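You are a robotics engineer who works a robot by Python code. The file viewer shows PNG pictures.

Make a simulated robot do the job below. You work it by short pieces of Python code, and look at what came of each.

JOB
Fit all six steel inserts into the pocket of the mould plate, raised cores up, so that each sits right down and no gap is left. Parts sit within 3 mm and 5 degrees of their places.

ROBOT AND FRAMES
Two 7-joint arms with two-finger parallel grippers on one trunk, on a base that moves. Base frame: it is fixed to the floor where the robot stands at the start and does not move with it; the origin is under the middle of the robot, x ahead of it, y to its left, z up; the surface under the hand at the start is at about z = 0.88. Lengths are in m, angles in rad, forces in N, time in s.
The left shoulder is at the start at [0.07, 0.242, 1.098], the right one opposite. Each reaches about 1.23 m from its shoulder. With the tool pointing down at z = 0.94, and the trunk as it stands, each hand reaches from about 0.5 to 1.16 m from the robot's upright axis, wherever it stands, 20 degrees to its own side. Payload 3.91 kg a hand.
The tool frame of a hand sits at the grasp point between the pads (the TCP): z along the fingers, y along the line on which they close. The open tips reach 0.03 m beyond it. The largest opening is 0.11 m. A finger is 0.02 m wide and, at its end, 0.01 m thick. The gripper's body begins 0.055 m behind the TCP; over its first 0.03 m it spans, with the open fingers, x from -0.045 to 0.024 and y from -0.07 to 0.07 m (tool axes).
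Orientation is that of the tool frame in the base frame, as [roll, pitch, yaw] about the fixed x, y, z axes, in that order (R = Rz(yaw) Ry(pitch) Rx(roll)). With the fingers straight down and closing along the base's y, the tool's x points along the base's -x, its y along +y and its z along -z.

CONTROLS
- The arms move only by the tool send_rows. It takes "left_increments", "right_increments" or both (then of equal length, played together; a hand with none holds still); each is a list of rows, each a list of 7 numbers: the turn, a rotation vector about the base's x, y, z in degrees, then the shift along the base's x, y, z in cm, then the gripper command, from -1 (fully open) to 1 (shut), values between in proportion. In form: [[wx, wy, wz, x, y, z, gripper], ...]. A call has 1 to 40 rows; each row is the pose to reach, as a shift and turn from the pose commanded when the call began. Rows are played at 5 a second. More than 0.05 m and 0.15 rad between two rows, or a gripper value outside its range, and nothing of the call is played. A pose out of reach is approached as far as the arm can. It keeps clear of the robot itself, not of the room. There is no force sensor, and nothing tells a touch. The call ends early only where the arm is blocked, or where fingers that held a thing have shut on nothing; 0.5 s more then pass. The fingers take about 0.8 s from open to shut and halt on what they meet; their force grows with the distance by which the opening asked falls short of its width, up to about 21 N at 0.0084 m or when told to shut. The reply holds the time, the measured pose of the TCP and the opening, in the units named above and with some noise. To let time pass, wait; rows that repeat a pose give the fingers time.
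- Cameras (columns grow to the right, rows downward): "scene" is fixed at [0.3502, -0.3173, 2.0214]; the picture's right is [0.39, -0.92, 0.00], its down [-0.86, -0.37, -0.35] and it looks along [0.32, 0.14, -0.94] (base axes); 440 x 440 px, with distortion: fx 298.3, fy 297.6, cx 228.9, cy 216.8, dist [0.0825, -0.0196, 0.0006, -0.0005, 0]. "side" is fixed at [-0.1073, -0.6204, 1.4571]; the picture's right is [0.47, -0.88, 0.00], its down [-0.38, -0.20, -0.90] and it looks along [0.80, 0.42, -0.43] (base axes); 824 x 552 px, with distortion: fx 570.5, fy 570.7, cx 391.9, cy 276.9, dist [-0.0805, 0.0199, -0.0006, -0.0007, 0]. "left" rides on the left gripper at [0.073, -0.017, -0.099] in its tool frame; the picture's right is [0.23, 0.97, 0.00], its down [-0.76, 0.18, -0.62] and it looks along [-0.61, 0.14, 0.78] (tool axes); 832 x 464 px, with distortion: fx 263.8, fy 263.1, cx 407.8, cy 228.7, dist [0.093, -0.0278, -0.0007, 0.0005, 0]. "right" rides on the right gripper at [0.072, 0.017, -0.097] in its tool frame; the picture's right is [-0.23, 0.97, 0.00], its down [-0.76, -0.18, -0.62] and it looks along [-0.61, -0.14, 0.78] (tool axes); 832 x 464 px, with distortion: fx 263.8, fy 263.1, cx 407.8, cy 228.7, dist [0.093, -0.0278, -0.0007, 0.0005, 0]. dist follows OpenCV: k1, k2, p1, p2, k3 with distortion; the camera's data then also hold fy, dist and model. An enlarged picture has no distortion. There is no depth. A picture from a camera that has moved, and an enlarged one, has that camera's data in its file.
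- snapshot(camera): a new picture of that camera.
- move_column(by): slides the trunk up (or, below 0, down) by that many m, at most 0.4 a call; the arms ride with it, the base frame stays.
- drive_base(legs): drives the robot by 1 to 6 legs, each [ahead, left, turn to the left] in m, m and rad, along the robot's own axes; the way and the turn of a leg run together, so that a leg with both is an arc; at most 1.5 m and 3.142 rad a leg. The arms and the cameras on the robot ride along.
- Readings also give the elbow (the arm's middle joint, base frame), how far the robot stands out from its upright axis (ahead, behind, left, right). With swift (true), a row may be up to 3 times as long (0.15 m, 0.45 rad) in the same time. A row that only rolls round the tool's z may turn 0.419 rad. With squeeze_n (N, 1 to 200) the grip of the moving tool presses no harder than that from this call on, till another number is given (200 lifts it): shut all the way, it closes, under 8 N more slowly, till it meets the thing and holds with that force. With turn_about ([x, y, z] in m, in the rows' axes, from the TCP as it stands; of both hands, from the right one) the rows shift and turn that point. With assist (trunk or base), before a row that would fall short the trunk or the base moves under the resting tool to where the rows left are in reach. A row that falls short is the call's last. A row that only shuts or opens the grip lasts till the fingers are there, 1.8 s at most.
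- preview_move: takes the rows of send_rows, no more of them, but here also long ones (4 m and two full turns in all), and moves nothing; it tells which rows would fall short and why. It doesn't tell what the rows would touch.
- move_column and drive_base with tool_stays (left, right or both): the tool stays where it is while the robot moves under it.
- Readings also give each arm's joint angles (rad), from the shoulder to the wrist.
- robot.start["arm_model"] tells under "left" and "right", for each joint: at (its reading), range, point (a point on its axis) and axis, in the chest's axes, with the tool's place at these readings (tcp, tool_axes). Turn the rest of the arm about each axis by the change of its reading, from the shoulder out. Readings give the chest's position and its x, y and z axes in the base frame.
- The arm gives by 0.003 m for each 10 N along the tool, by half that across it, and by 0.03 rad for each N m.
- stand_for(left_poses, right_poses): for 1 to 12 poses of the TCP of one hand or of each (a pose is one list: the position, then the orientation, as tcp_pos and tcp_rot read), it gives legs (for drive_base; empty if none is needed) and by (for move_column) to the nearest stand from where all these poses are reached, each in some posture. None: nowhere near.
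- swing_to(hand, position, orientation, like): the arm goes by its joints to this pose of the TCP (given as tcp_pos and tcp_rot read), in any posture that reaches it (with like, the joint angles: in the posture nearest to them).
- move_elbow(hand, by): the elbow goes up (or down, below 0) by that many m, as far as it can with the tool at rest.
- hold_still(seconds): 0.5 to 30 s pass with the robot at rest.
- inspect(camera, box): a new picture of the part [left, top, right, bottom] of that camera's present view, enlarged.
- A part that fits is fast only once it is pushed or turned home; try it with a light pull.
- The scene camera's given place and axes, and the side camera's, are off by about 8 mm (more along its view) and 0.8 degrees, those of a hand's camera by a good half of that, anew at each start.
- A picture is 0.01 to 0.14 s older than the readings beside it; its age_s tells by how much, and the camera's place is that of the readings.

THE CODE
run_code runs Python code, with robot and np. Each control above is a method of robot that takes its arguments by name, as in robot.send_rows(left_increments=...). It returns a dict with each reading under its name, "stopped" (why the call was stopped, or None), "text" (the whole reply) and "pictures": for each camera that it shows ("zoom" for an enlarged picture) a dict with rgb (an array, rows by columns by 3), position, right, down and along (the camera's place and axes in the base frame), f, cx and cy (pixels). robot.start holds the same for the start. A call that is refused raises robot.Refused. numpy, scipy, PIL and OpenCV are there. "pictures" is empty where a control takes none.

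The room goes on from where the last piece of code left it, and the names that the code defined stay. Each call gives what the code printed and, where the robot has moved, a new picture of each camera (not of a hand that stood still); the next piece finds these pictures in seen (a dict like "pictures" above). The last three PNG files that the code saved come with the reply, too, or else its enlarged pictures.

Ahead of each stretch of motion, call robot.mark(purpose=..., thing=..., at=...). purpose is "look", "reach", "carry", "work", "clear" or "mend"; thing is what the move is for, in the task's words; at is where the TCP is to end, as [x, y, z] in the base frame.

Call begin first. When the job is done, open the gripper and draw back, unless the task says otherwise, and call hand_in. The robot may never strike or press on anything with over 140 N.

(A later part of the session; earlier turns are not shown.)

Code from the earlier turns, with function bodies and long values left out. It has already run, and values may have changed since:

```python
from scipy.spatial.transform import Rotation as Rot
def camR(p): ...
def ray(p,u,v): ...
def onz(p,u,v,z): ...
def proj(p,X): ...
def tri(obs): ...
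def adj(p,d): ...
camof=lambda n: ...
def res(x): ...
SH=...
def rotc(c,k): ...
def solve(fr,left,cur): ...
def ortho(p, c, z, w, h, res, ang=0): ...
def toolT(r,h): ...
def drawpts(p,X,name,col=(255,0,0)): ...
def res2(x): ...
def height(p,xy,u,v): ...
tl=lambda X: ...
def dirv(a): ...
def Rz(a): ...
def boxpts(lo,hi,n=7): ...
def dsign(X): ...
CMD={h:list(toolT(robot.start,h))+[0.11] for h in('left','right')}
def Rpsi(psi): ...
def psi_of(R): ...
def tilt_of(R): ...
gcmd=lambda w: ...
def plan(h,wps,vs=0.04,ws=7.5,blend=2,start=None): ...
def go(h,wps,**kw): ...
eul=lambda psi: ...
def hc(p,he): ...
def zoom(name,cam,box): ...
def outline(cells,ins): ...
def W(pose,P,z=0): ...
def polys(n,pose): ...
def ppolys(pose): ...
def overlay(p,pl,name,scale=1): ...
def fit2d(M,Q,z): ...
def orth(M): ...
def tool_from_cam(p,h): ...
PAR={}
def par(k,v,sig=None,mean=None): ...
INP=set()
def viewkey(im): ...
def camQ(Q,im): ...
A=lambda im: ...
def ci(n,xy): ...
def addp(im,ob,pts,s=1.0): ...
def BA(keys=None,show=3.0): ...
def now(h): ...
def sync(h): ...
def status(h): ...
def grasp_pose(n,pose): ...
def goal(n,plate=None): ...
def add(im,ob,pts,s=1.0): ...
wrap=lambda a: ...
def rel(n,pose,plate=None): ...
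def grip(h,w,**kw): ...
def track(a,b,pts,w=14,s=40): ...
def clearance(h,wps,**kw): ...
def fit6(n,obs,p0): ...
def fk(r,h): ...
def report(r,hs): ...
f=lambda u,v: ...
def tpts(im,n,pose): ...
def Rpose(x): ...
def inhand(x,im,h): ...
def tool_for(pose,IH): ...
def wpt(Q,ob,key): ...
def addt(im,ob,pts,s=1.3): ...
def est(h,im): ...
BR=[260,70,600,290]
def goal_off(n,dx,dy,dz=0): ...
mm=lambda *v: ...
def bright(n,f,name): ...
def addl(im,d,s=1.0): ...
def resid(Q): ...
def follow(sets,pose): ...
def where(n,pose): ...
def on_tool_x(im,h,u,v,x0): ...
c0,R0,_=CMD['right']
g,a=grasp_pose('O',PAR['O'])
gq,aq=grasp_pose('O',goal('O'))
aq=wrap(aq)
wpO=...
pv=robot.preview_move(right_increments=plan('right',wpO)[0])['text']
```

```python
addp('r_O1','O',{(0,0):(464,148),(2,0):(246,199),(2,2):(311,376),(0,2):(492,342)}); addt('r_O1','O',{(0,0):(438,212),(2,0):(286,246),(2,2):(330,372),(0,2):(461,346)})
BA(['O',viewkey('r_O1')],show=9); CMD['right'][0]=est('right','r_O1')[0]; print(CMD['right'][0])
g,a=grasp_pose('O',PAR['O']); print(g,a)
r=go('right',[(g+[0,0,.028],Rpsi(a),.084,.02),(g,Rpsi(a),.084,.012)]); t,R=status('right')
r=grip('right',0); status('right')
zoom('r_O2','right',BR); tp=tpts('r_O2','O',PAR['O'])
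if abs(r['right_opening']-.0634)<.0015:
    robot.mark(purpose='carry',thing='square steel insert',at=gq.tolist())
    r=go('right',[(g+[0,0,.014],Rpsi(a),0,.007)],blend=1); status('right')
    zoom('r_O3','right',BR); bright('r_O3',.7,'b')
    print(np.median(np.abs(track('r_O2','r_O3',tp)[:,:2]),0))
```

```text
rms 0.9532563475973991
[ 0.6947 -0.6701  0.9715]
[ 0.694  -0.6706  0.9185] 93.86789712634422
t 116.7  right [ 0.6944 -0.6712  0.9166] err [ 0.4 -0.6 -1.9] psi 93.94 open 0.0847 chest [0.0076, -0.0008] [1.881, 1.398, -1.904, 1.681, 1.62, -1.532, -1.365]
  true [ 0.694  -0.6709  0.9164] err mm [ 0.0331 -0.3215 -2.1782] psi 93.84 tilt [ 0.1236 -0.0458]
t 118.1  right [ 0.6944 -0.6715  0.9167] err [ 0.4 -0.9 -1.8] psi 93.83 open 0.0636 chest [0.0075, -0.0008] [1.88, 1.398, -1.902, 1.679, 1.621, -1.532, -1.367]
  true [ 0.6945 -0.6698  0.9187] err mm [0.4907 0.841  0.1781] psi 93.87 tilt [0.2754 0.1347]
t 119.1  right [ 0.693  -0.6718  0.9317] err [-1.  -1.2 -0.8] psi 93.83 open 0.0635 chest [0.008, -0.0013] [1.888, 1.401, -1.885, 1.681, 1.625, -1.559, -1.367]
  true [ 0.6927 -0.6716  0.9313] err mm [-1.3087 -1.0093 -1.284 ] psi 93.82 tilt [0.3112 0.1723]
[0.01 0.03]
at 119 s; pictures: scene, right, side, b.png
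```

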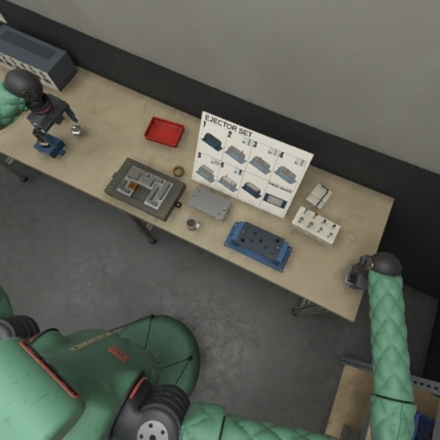

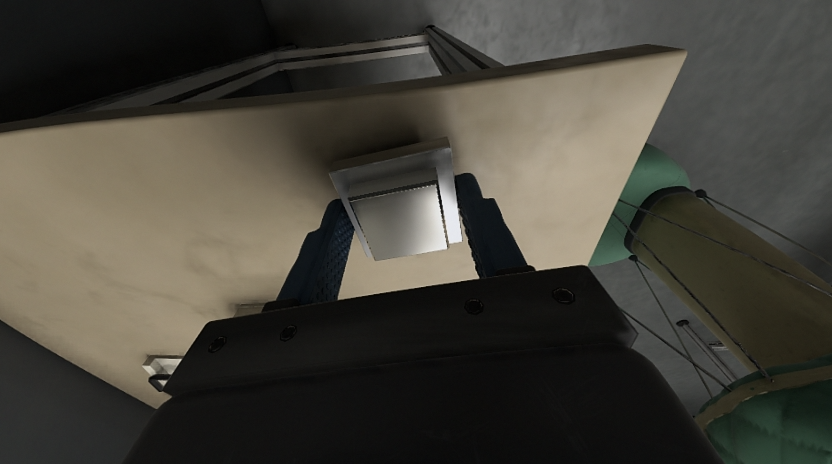

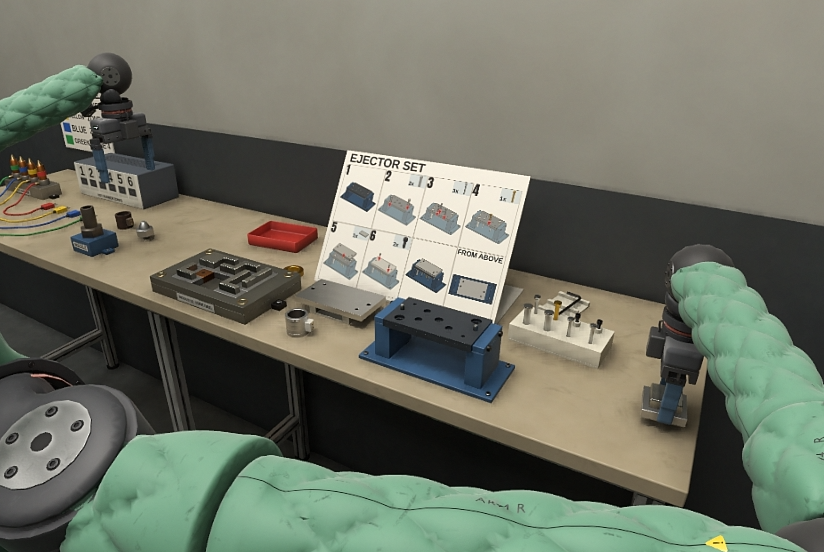

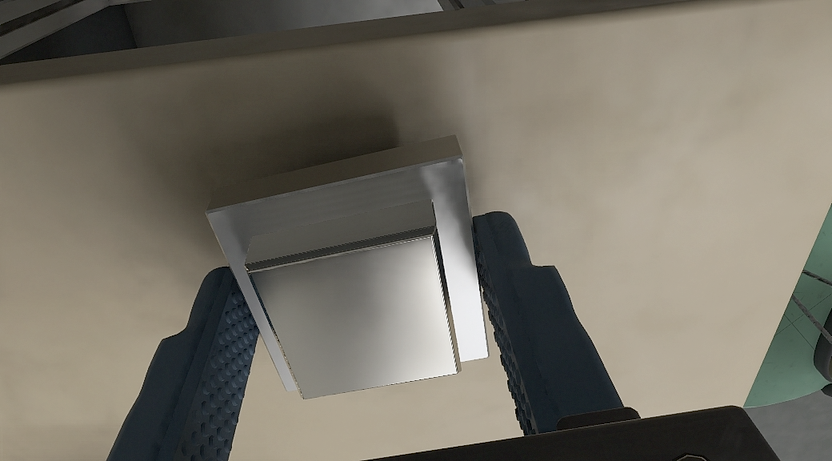

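```python
OOBS=[(.0005,0,{(0,0):(462,158),(2,0):(207,213),(2,2):(287,391),(0,2):(487,356)}),(.0106,.0151,{(0,0):(431,238),(2,0):(252,274),(2,2):(306,398),(0,2):(455,373)})]
xO=fit6('O',[('r_O3',*o) for o in OOBS],PAR['O']); IH=inhand(xO,'r_O3','right'); print(IH[0],psi_of(IH[1]),tilt_of(IH[1]))
gq,Rq=tool_for(goal_off('O',-.3,0),IH); print(gq,psi_of(Rq))
wp=[(g+[0,.04,.11],Rpsi(a),0,.022),([.69,-.5,1.04],Rpsi(92),0,.036),([.685,-.15,1.04],Rpsi(90),0,.036),(gq+[0,-.01,.065],Rq,0,.036),(gq+[0,0,.045],Rq,0,.015),(gq+[0,0,.027],Rq,0,.01)]
cl=clearance('right',wp,blend=3); rows,_=plan('right',wp,blend=3); pv=robot.preview_move(right_increments=rows)['text']; print(pv)
if pv.startswith('every') and cl>.05:
    r=go('right',wp,blend=3); status('right')
    zoom('r_O5','right',BR); bright('r_O5',.7,'a')
    zoom('r_O6','right',[110,0,610,300]); bright('r_O6',.7,'b')
    zoom('l_O6','left',[300,210,460,300]); overlay(A('l_O6'),polys('O',goal_off('O',0,0,27)),'c')
```

```text
fit [ 0.6626 -0.7035  0.9088  3.7968 -0.6565 -0.3421] rms 0.67
[0.0322 0.0295 0.0226] 90.0217952192266 [0.9996 0.4492]
[0.6731 0.2093 0.9408] 87.27845677372724
35 rows, clearance {'house': 0.161, 'back': 0.188, 'cam': 0.235, 'ring': 0.192}
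every row is in reach
t 127.2  right [0.672  0.2091 0.967 ] err [-1.1 -0.2 -0.8] psi 87.36 open 0.0635 chest [0.0101, 0.0046] [1.852, 0.155, -1.761, 1.702, 1.833, -1.374, -0.026]
  true [0.6718 0.2089 0.9667] err mm [-1.3317 -0.4046 -1.1009] psi 87.16 tilt [1.0672 0.6347]
at 127 s; pictures: scene, right, side, a.png, b.png, c.png
```

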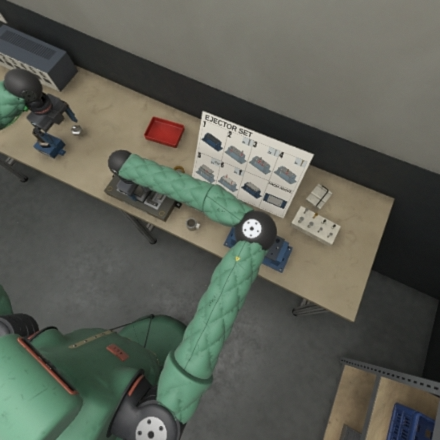

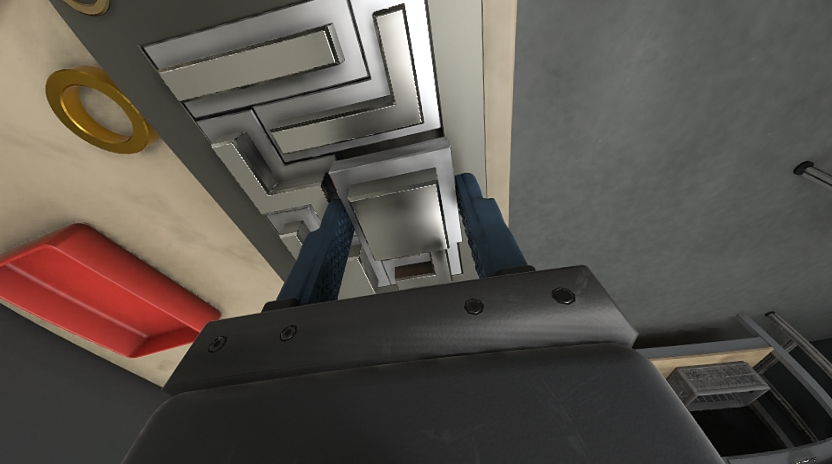

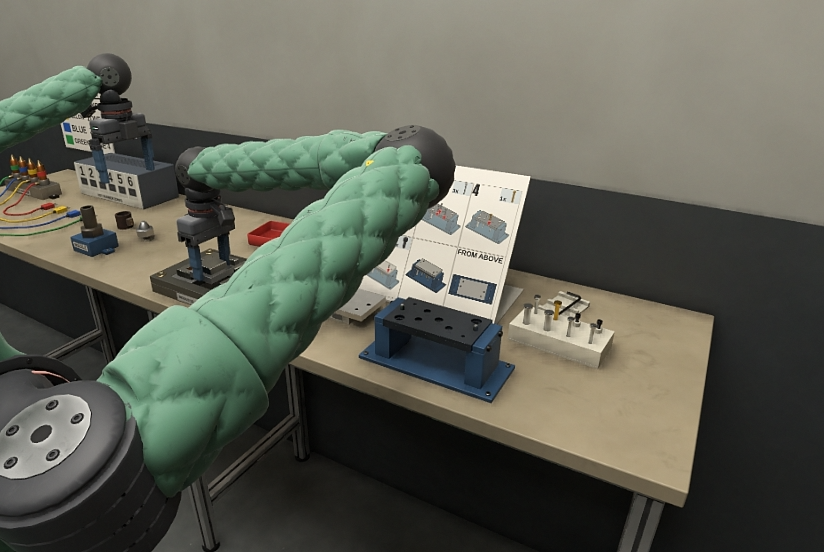

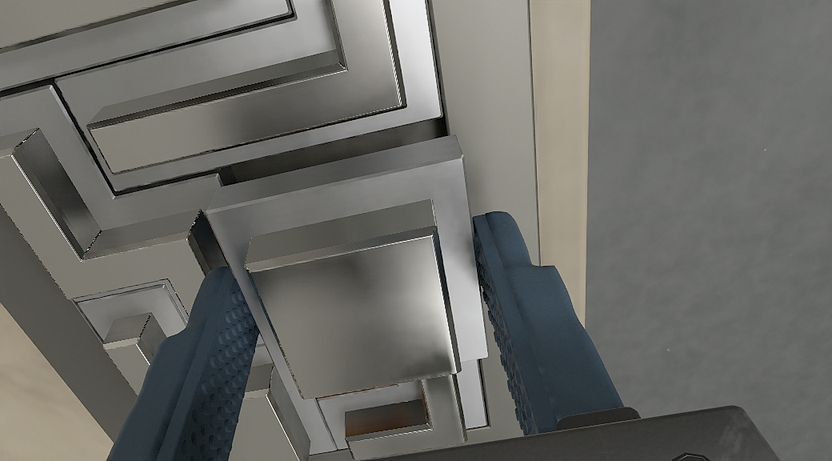

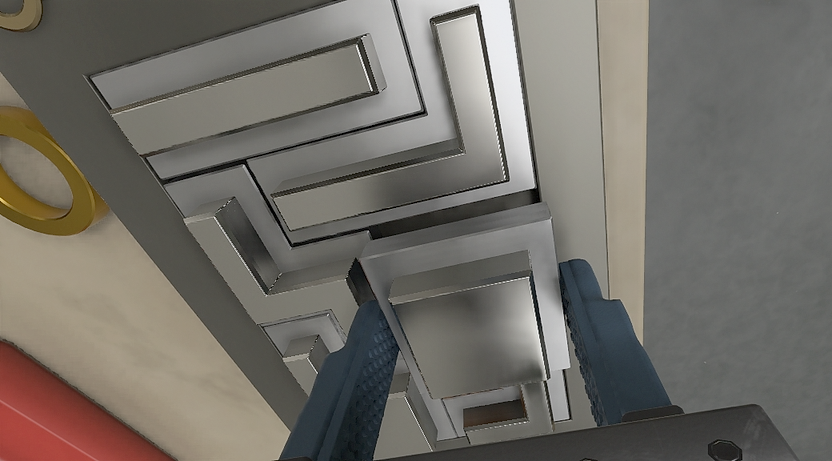

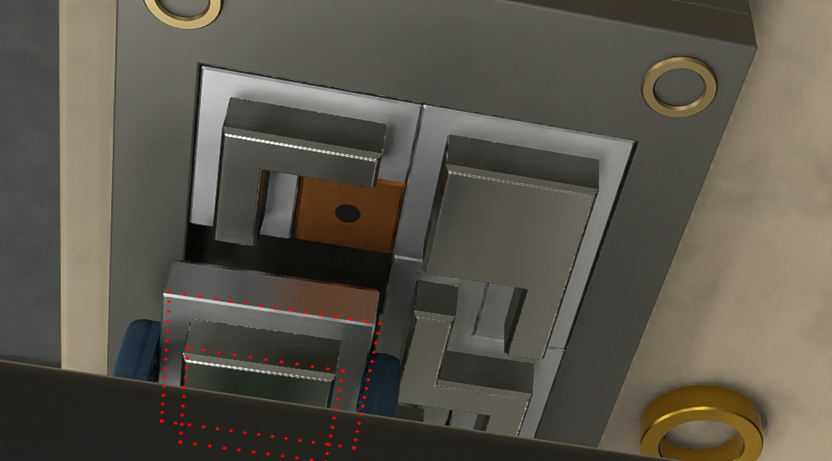

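```python
par('O2',np.r_[goal_off('O',0,0,27),0.5,0.3],[.02,.02,.02,5,.6,.6])
addp('r_O5','O2',OOBS[0][2]); addt('r_O5','O2',OOBS[1][2])
addp('r_O5','L4',{(0,1):(55,81),(0,0):(115,190),(3,0):(440,116),(2,1):(297,17)}); addp('r_O5','I3',{(0,1):(291,13)}); addp('r_O5','S4',{(0,1):(47,87),(1,1):(112,198),(1,2):(217,175)}); addp('r_O5','V3',{(0,0):(486,425)}); add('r_O5','plate',{('p',3):(490,428)}); addl('r_O5',{'near':[(429,0)],'onear':[(528,0),(538,263)]})
add('r_O6','plate',{('p',1):(85,75)}); addp('r_O6','I3',{(3,0):(91,77),(3,1):(162,179)}); addl('r_O6',{'ofar':[(0,71),(291,429)]})
addp('l_O6','O2',{(0,2):(164,294),(2,2):(375,324)}); addt('l_O6','O2',{(0,2):(187,361),(2,2):(331,380)}); addt('l_O6','S4',{(3,2):(414,316),(3,1):(448,321)})
add('l_O6','plate',{('p',3):(198,63),('p',2):(637,141),('d',0):(348,213),('r',2):(679,86.5)})
BA(['O2',viewkey('r_O5')],show=4.9); print(rel('O',PAR['O2']).round(1).tolist()); print(PAR['O2'],PAR[viewkey('r_O5')])
FP=[('r_O5',BR,[(294,15,0),(346,69,.015),(405,107,.015),(52,84,0),(114,194,0),(90,126,.015),(488,427,0),(347,439,.015)]),('r_O6',[110,0,610,300],[(87,76,0),(163,182,0),(432,19,.015),(270,292,.015)])]
zoom('sd_O6','side',[160,230,270,303]); overlay(A('sd_O6'),polys('O',PAR['O2'])+polys('S',PAR['S4']),'a')
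```

```text
rms 0.9822709923768762
O off mm [-1.65 -0.32 27.25] yaw -0.16 corner z [27.3 26.7 27.2 27.8]
[[-1.7, -0.2, 27.3], [-1.7, -0.4, 26.7], [-1.6, -0.4, 27.2], [-1.6, -0.2, 27.8]]
[ 0.6381  0.1811  0.9455 -2.9051  0.4241  0.4971] [0.0002 0.0003 0.0003 0.0033 0.0013 0.0006]
at 127 s; pictures: a.png
```

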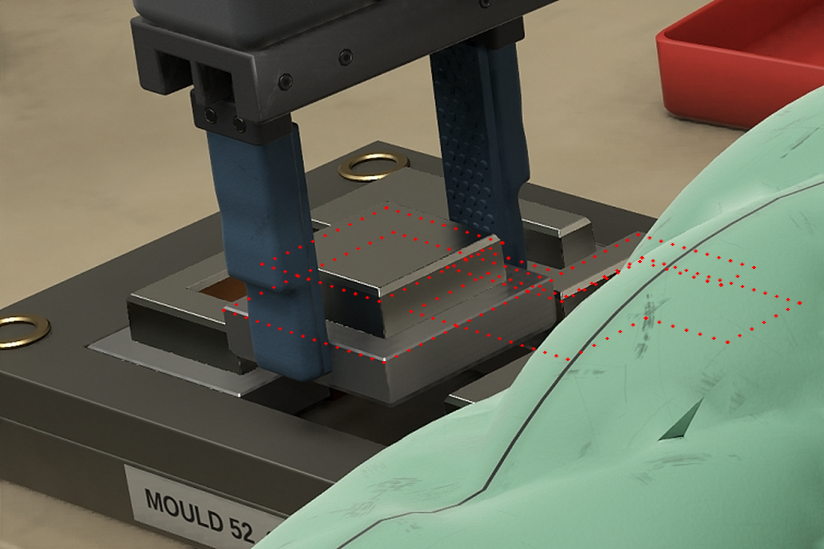

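```python
c0,R0,_=CMD['right']; R1=Rot.from_rotvec(np.radians([-.45,-.45,.15])).as_matrix()@R0
r=go('right',[(c0+mm(.9,.4,-3.5),R1,0,.004)],blend=0)
d=where('O',PAR['O2']); c0,R0,_=CMD['right']; dx=-.55-d[0]; dy=-.05-d[1]
if abs(dx)<1.5 and abs(dy)<1.5:
    r=go('right',[(c0+mm(dx,dy,-1.5),R0,0,.002),(c0+mm(dx,dy,16.5-d[2]),R0,0,.003)],blend=0)
    d=where('O',PAR['O2']); print(np.median(np.abs(track('r_O5','r_O5n',tp,s=10)[:,:2]),0))
bright('r_O5n',.7,'a'); zoom('l_O7','left',[300,210,460,300]); bright('l_O7',.7,'b')
```

```text
t 127.8  right [0.6736 0.2086 0.9628] err [-0.4 -1.  -1.5] psi 87.24 open 0.0635 chest [0.0102, 0.0048] [1.85, 0.15, -1.766, 1.702, 1.82, -1.372, -0.021]
10 pts, rms px 0.23
O off mm [-0.83  0.27 23.17] yaw -0.12 corner z [23.1 23.1 23.3 23.2]
t 128.8  right [0.6737 0.2095 0.956 ] err [-0.6  0.2 -1.6] psi 87.24 open 0.0635 chest [0.0102, 0.0047] [1.843, 0.148, -1.77, 1.702, 1.813, -1.367, -0.019]
7 pts, rms px 0.21
O off mm [-0.57  0.62 17.52] yaw -0.13 corner z [17.4 17.4 17.6 17.7]
[0.09  0.125]
at 129 s; pictures: scene, right, side, a.png, b.png
```

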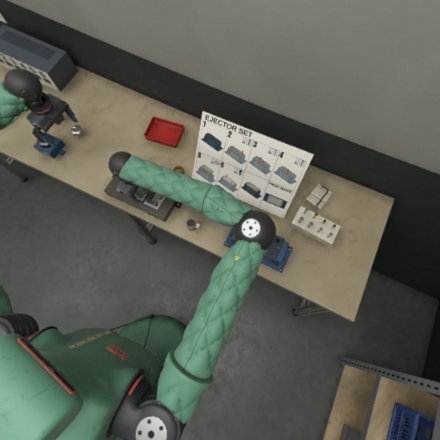

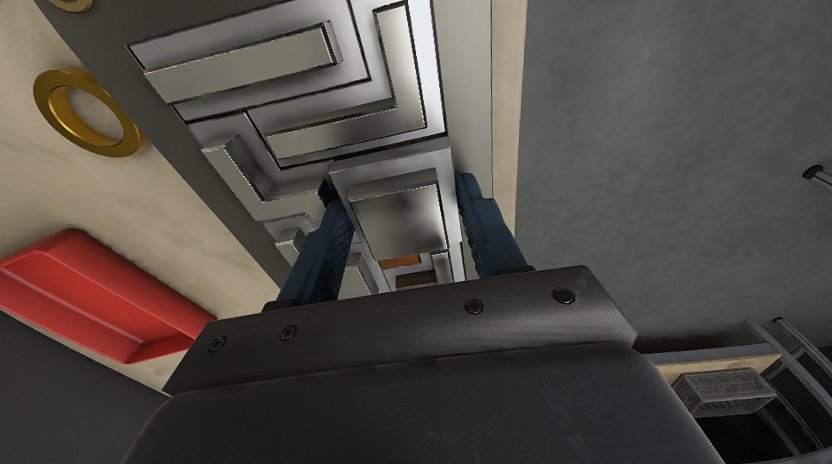

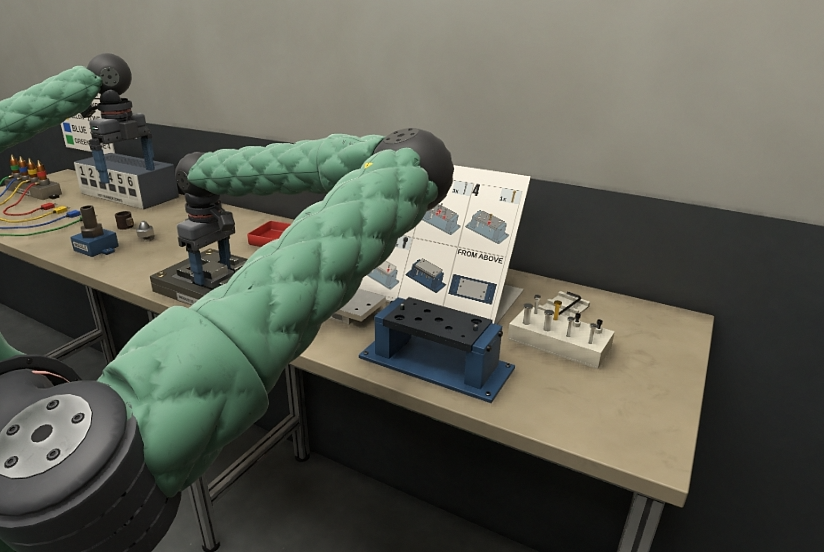

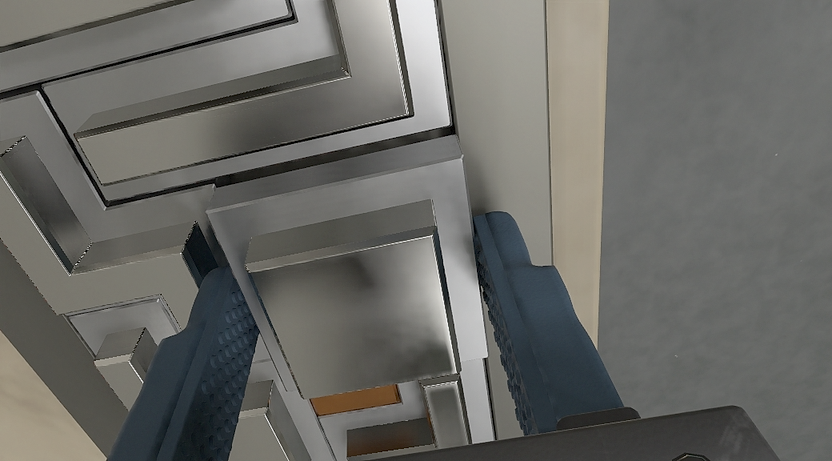

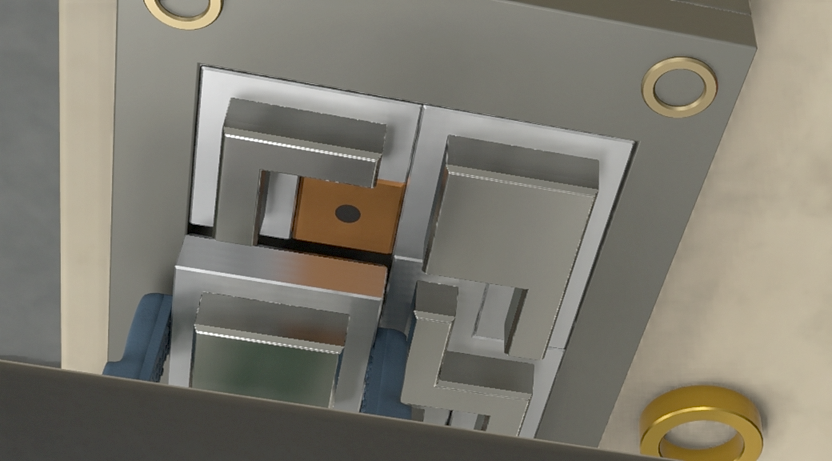

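```python
c0,R0,_=CMD['right']
r=go('right',[(c0+mm(.1,-.6,-1.5),R0,0,.002),(c0+mm(.1,-.6,-8.7),R0,0,.003)],blend=0)
d=where('O',PAR['O2']); print(np.median(np.abs(track('r_O5','r_O5n',tp,s=10)[:,:2]),0))
bright('r_O5n',.7,'a'); zoom('l_O8','left',[300,210,460,300]); bright('l_O8',.7,'b')
```

```text
t 129.9  right [0.674  0.2081 0.9511] err [-0.4 -0.6  2.2] psi 87.24 open 0.0632 chest [0.0098, 0.0046] [1.847, 0.148, -1.782, 1.703, 1.813, -1.356, -0.019]
8 pts, rms px 0.36
O off mm [-0.34 -0.12 12.24] yaw -0.45 corner z [12.4 12.5 12.1 12. ]
[0.18  1.235]
at 130 s; pictures: scene, right, side, a.png, b.png
```

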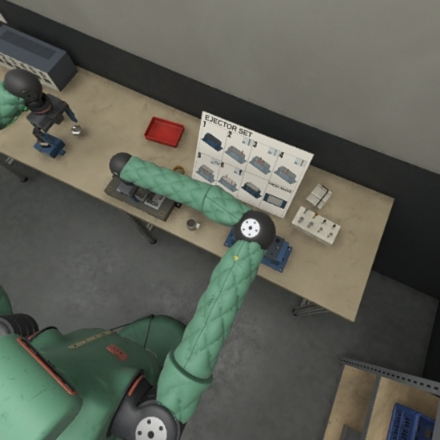

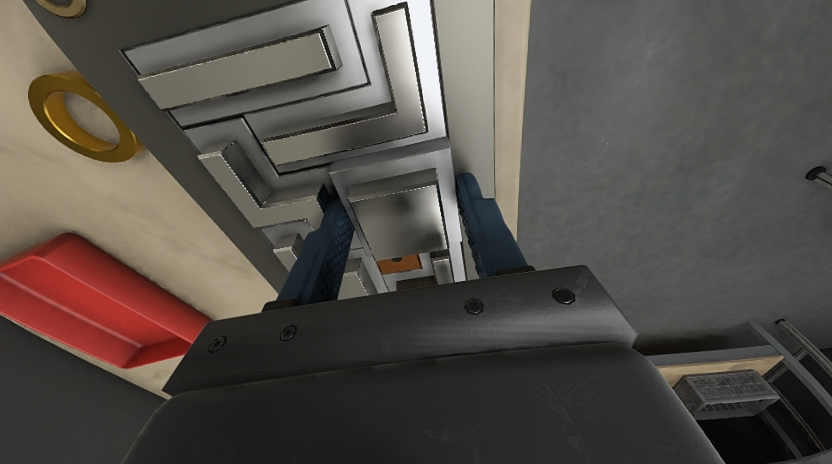

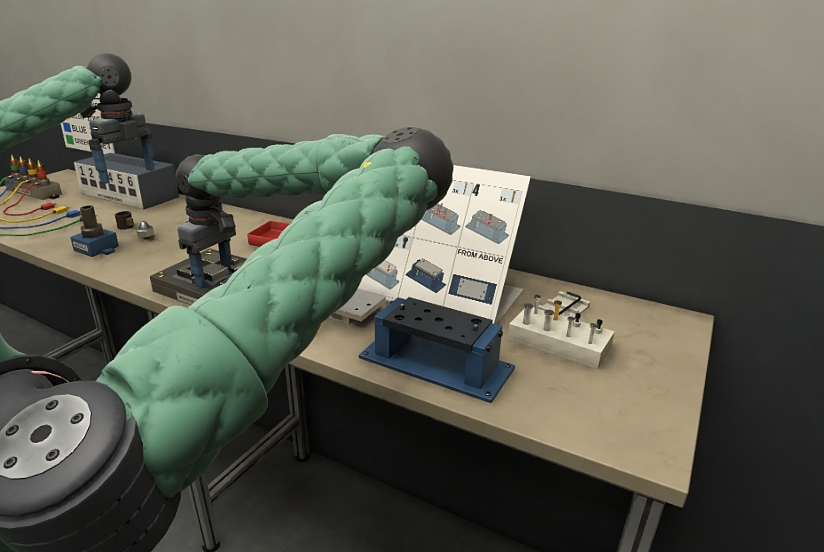

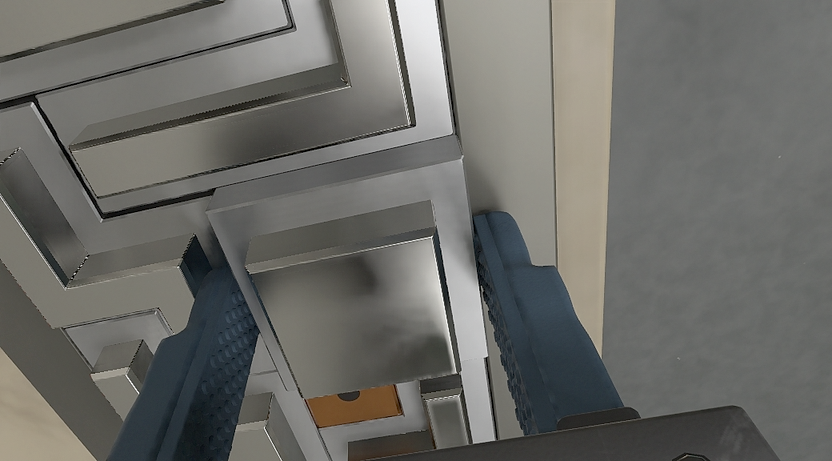

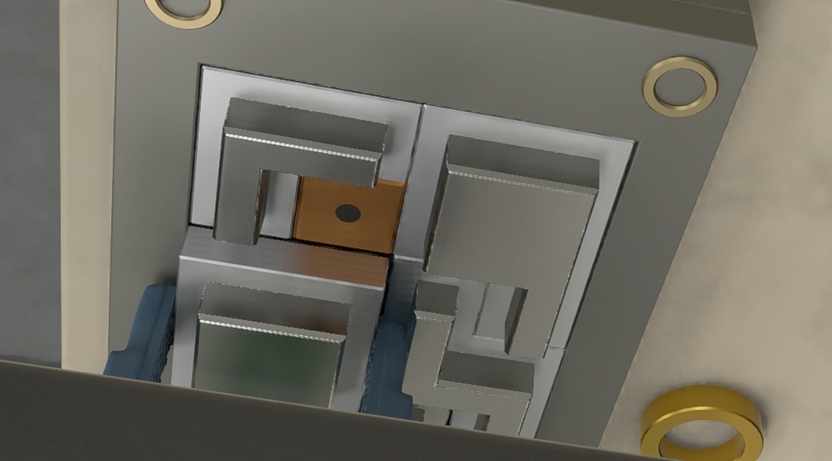

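```python
c0,R0,_=CMD['right']
robot.mark(purpose='clear',thing='square steel insert',at=(c0+[0,0,.06]).tolist())
r=go('right',[(c0+mm(-1.3,0,2.5),R0,.0675,.004)],blend=0)
zoom('r_O9','right',BR); bright('r_O9',.7,'a'); zoom('l_O9','left',[300,210,460,300]); bright('l_O9',.7,'b')
```

```text
t 130.9  right [0.6696 0.2081 0.95  ] err [-3.5 -0.7 -1.4] psi 87.81 open 0.0673 chest [0.0093, 0.0045] [1.845, 0.147, -1.782, 1.709, 1.812, -1.358, -0.023]
at 131 s; pictures: scene, right, side, a.png, b.png
```

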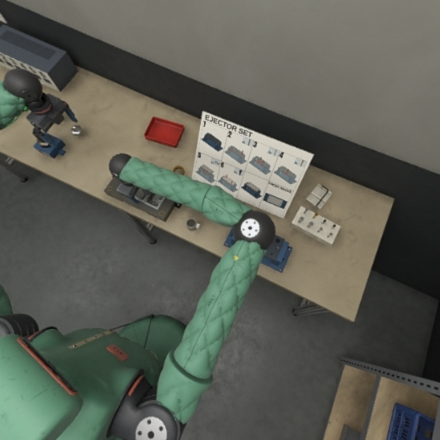

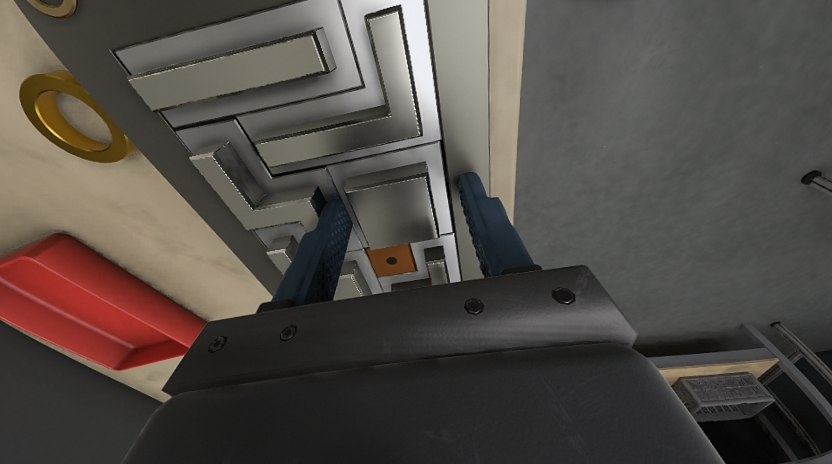

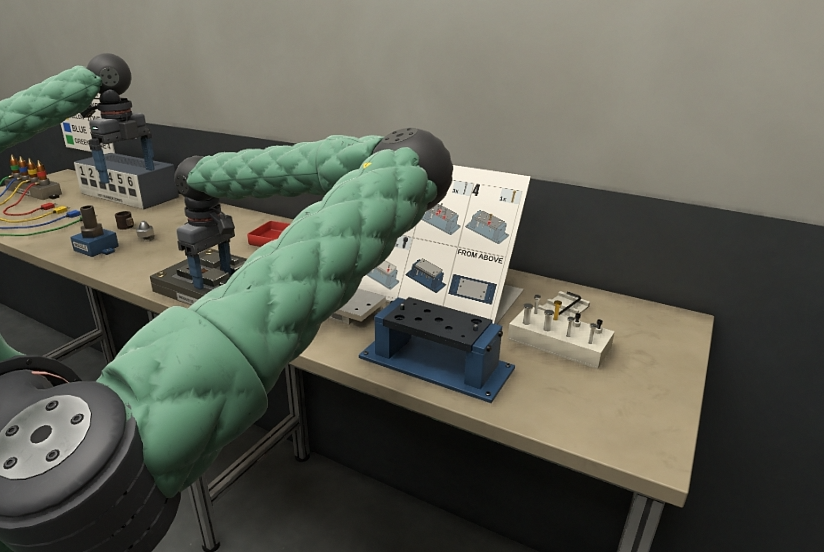

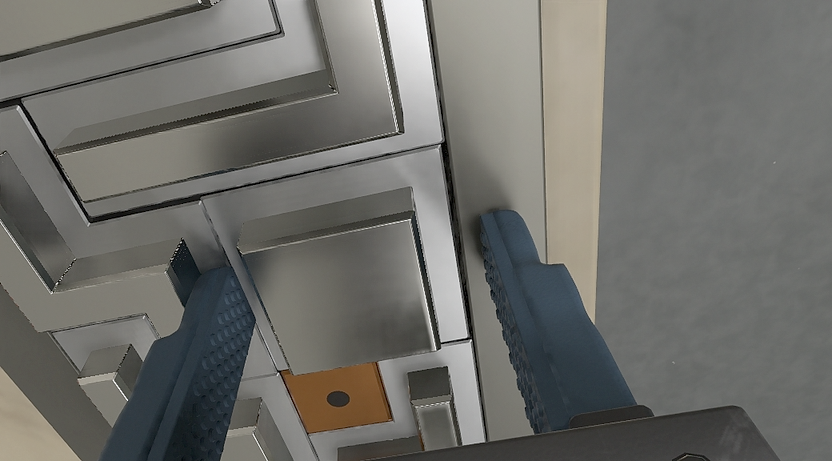

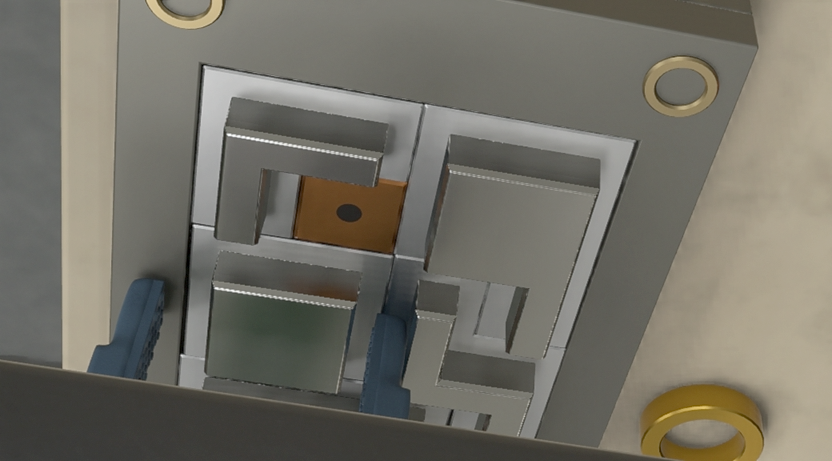

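```python
c0,R0,_=CMD['right']; end=[.66,-.12,1.11]
wp=[(c0+mm(-3.5,0,2),R0,.0675,.003),(c0+mm(-3.5,0,50),R0,.0675,.02),(end,Rpsi(75),.11)]
pv=robot.preview_move(right_increments=plan('right',wp)[0])['text']; print(pv)
if pv.startswith('every') and clearance('right',wp)>.05:
    robot.mark(purpose='clear',thing='square steel insert',at=end)
    r=go('right',wp)
allp=[polys(n,goal(n))[0] for n in SH]
zoom('sd_F','side',[160,235,290,322]); overlay(A('sd_F'),[W(goal(n),outline(SH[n],.0106),.015) for n in SH],'a')
zoom('sc_F','scene',[110,152,183,225]); overlay(A('sc_F'),[],'b',scale=2)
zoom('l_F','left',[300,205,460,300]); overlay(A('l_F'),[],'c')
print(track('sd_O1','sd_F',[(110,220),(199,249),(254,153),(341,181),(474,163),(386,190),(476,215),(611,201),(380,303),(478,336),(523,289),(706,212)],s=8))
```

```text
every row is in reach
15 rows, clearance {'house': 0.19, 'back': 0.226, 'cam': 0.232, 'ring': 0.221}
t 134.3  right [ 0.6558 -0.1217  1.107 ] err [-4.2 -1.7 -3. ] psi 75.15 open 0.1093 chest [0.0088, 0.0019] [2.053, 0.75, -1.742, 2.009, 1.948, -1.562, -0.082]
[[ 0.01  0.    1.  ]
 [-0.01 -0.01  1.  ]
 [-0.02  0.    1.  ]
 [-0.   -0.    1.  ]
 [-0.01  0.01  1.  ]
 [ 0.01  0.01  0.99]
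 [ 0.01  0.    1.  ]
 [-0.    0.01  1.  ]
 [ 0.8   0.22  0.89]
 [ 1.81  0.12  0.97]
 [ 0.01  0.01  0.99]
 [-0.01  0.01  1.  ]]
at 134 s; pictures: scene, right, side, a.png, b.png, c.png
```

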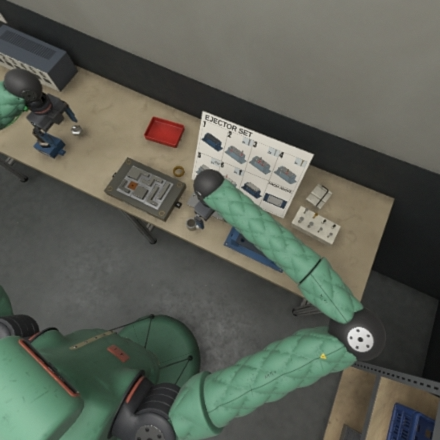

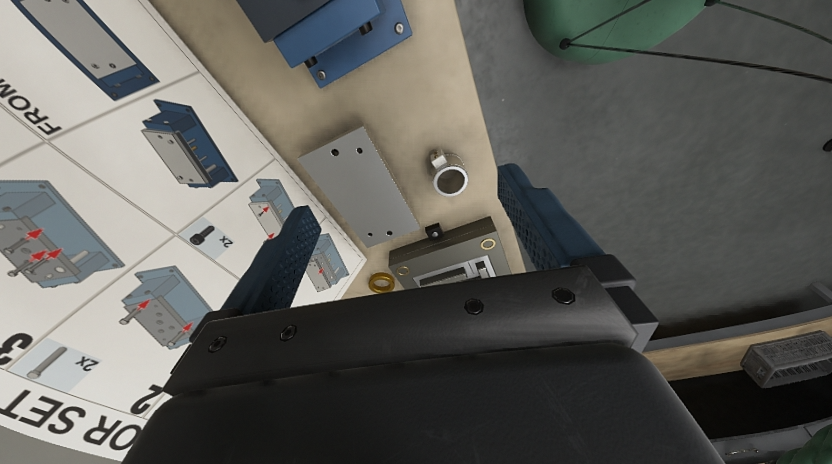

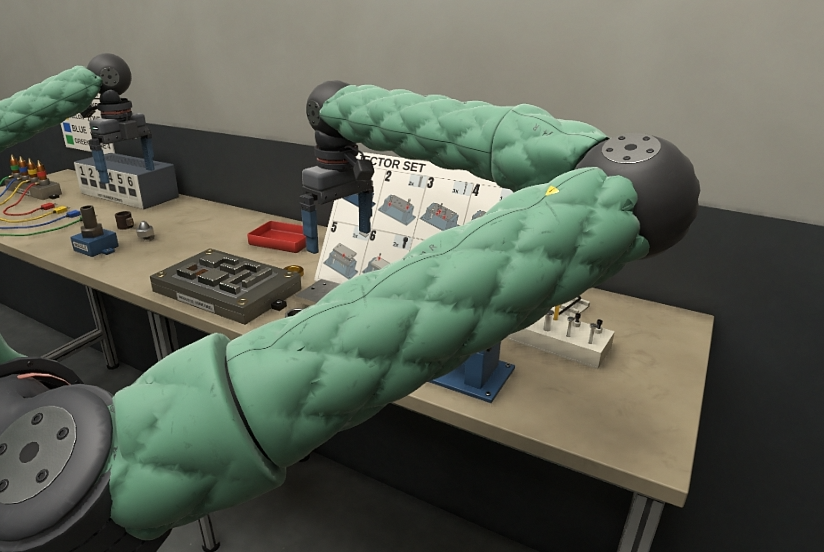

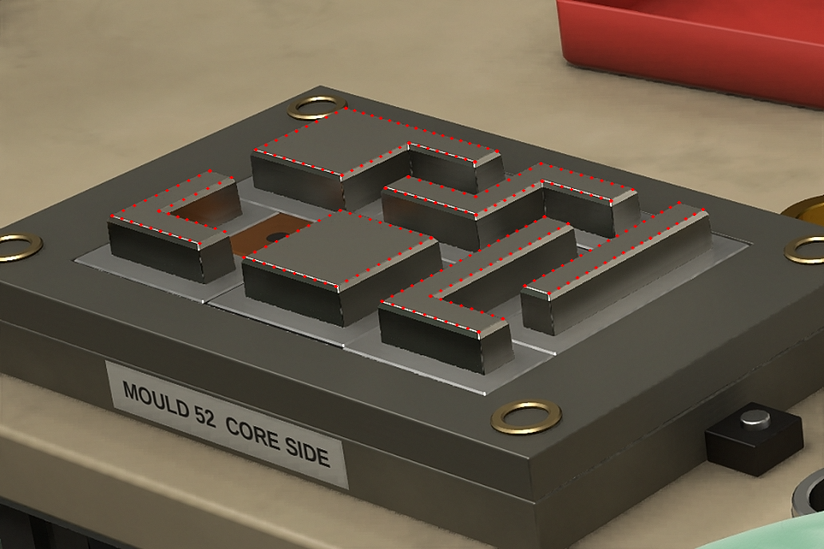

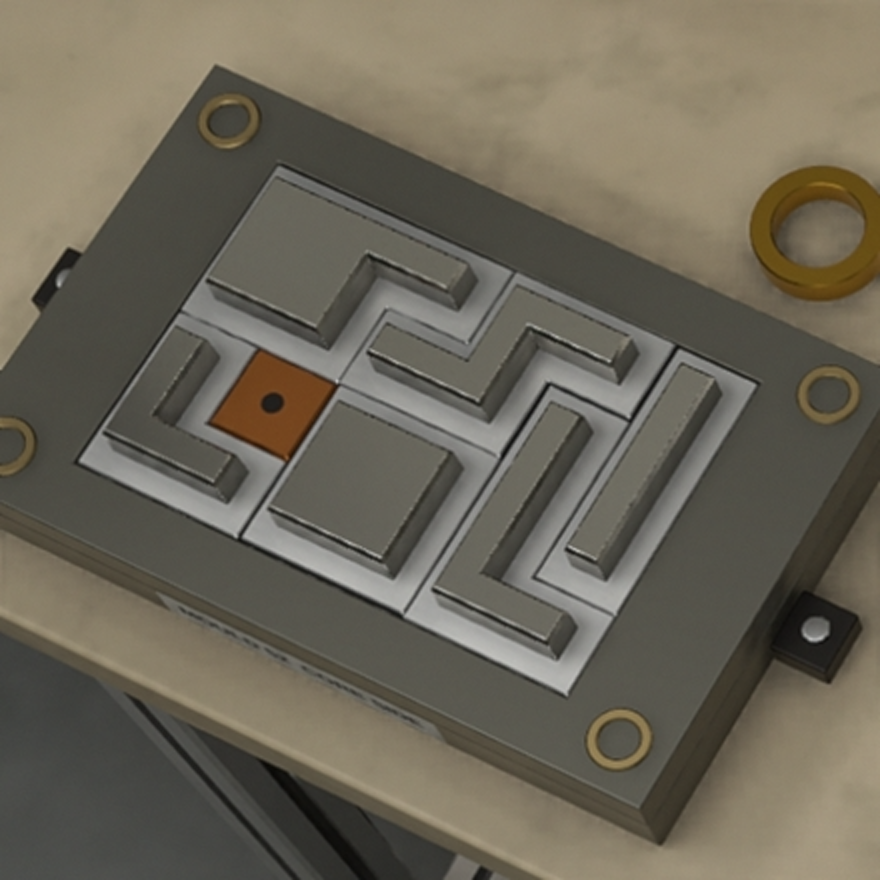

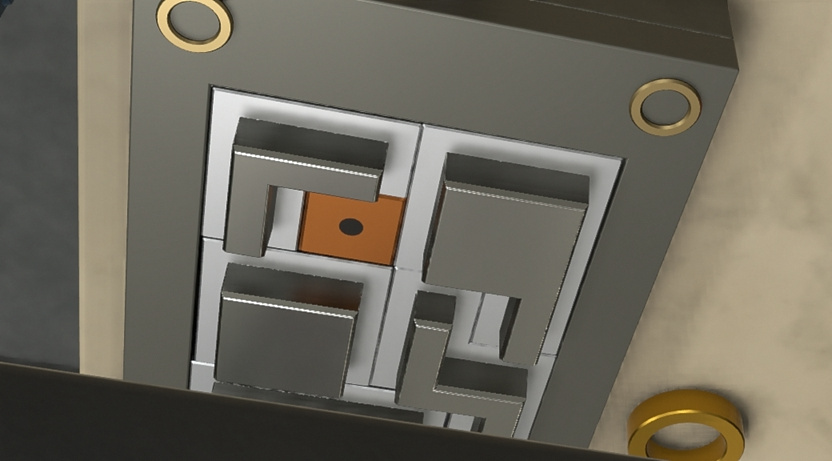

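Request:
hand_in()

```text
Handed in.
```

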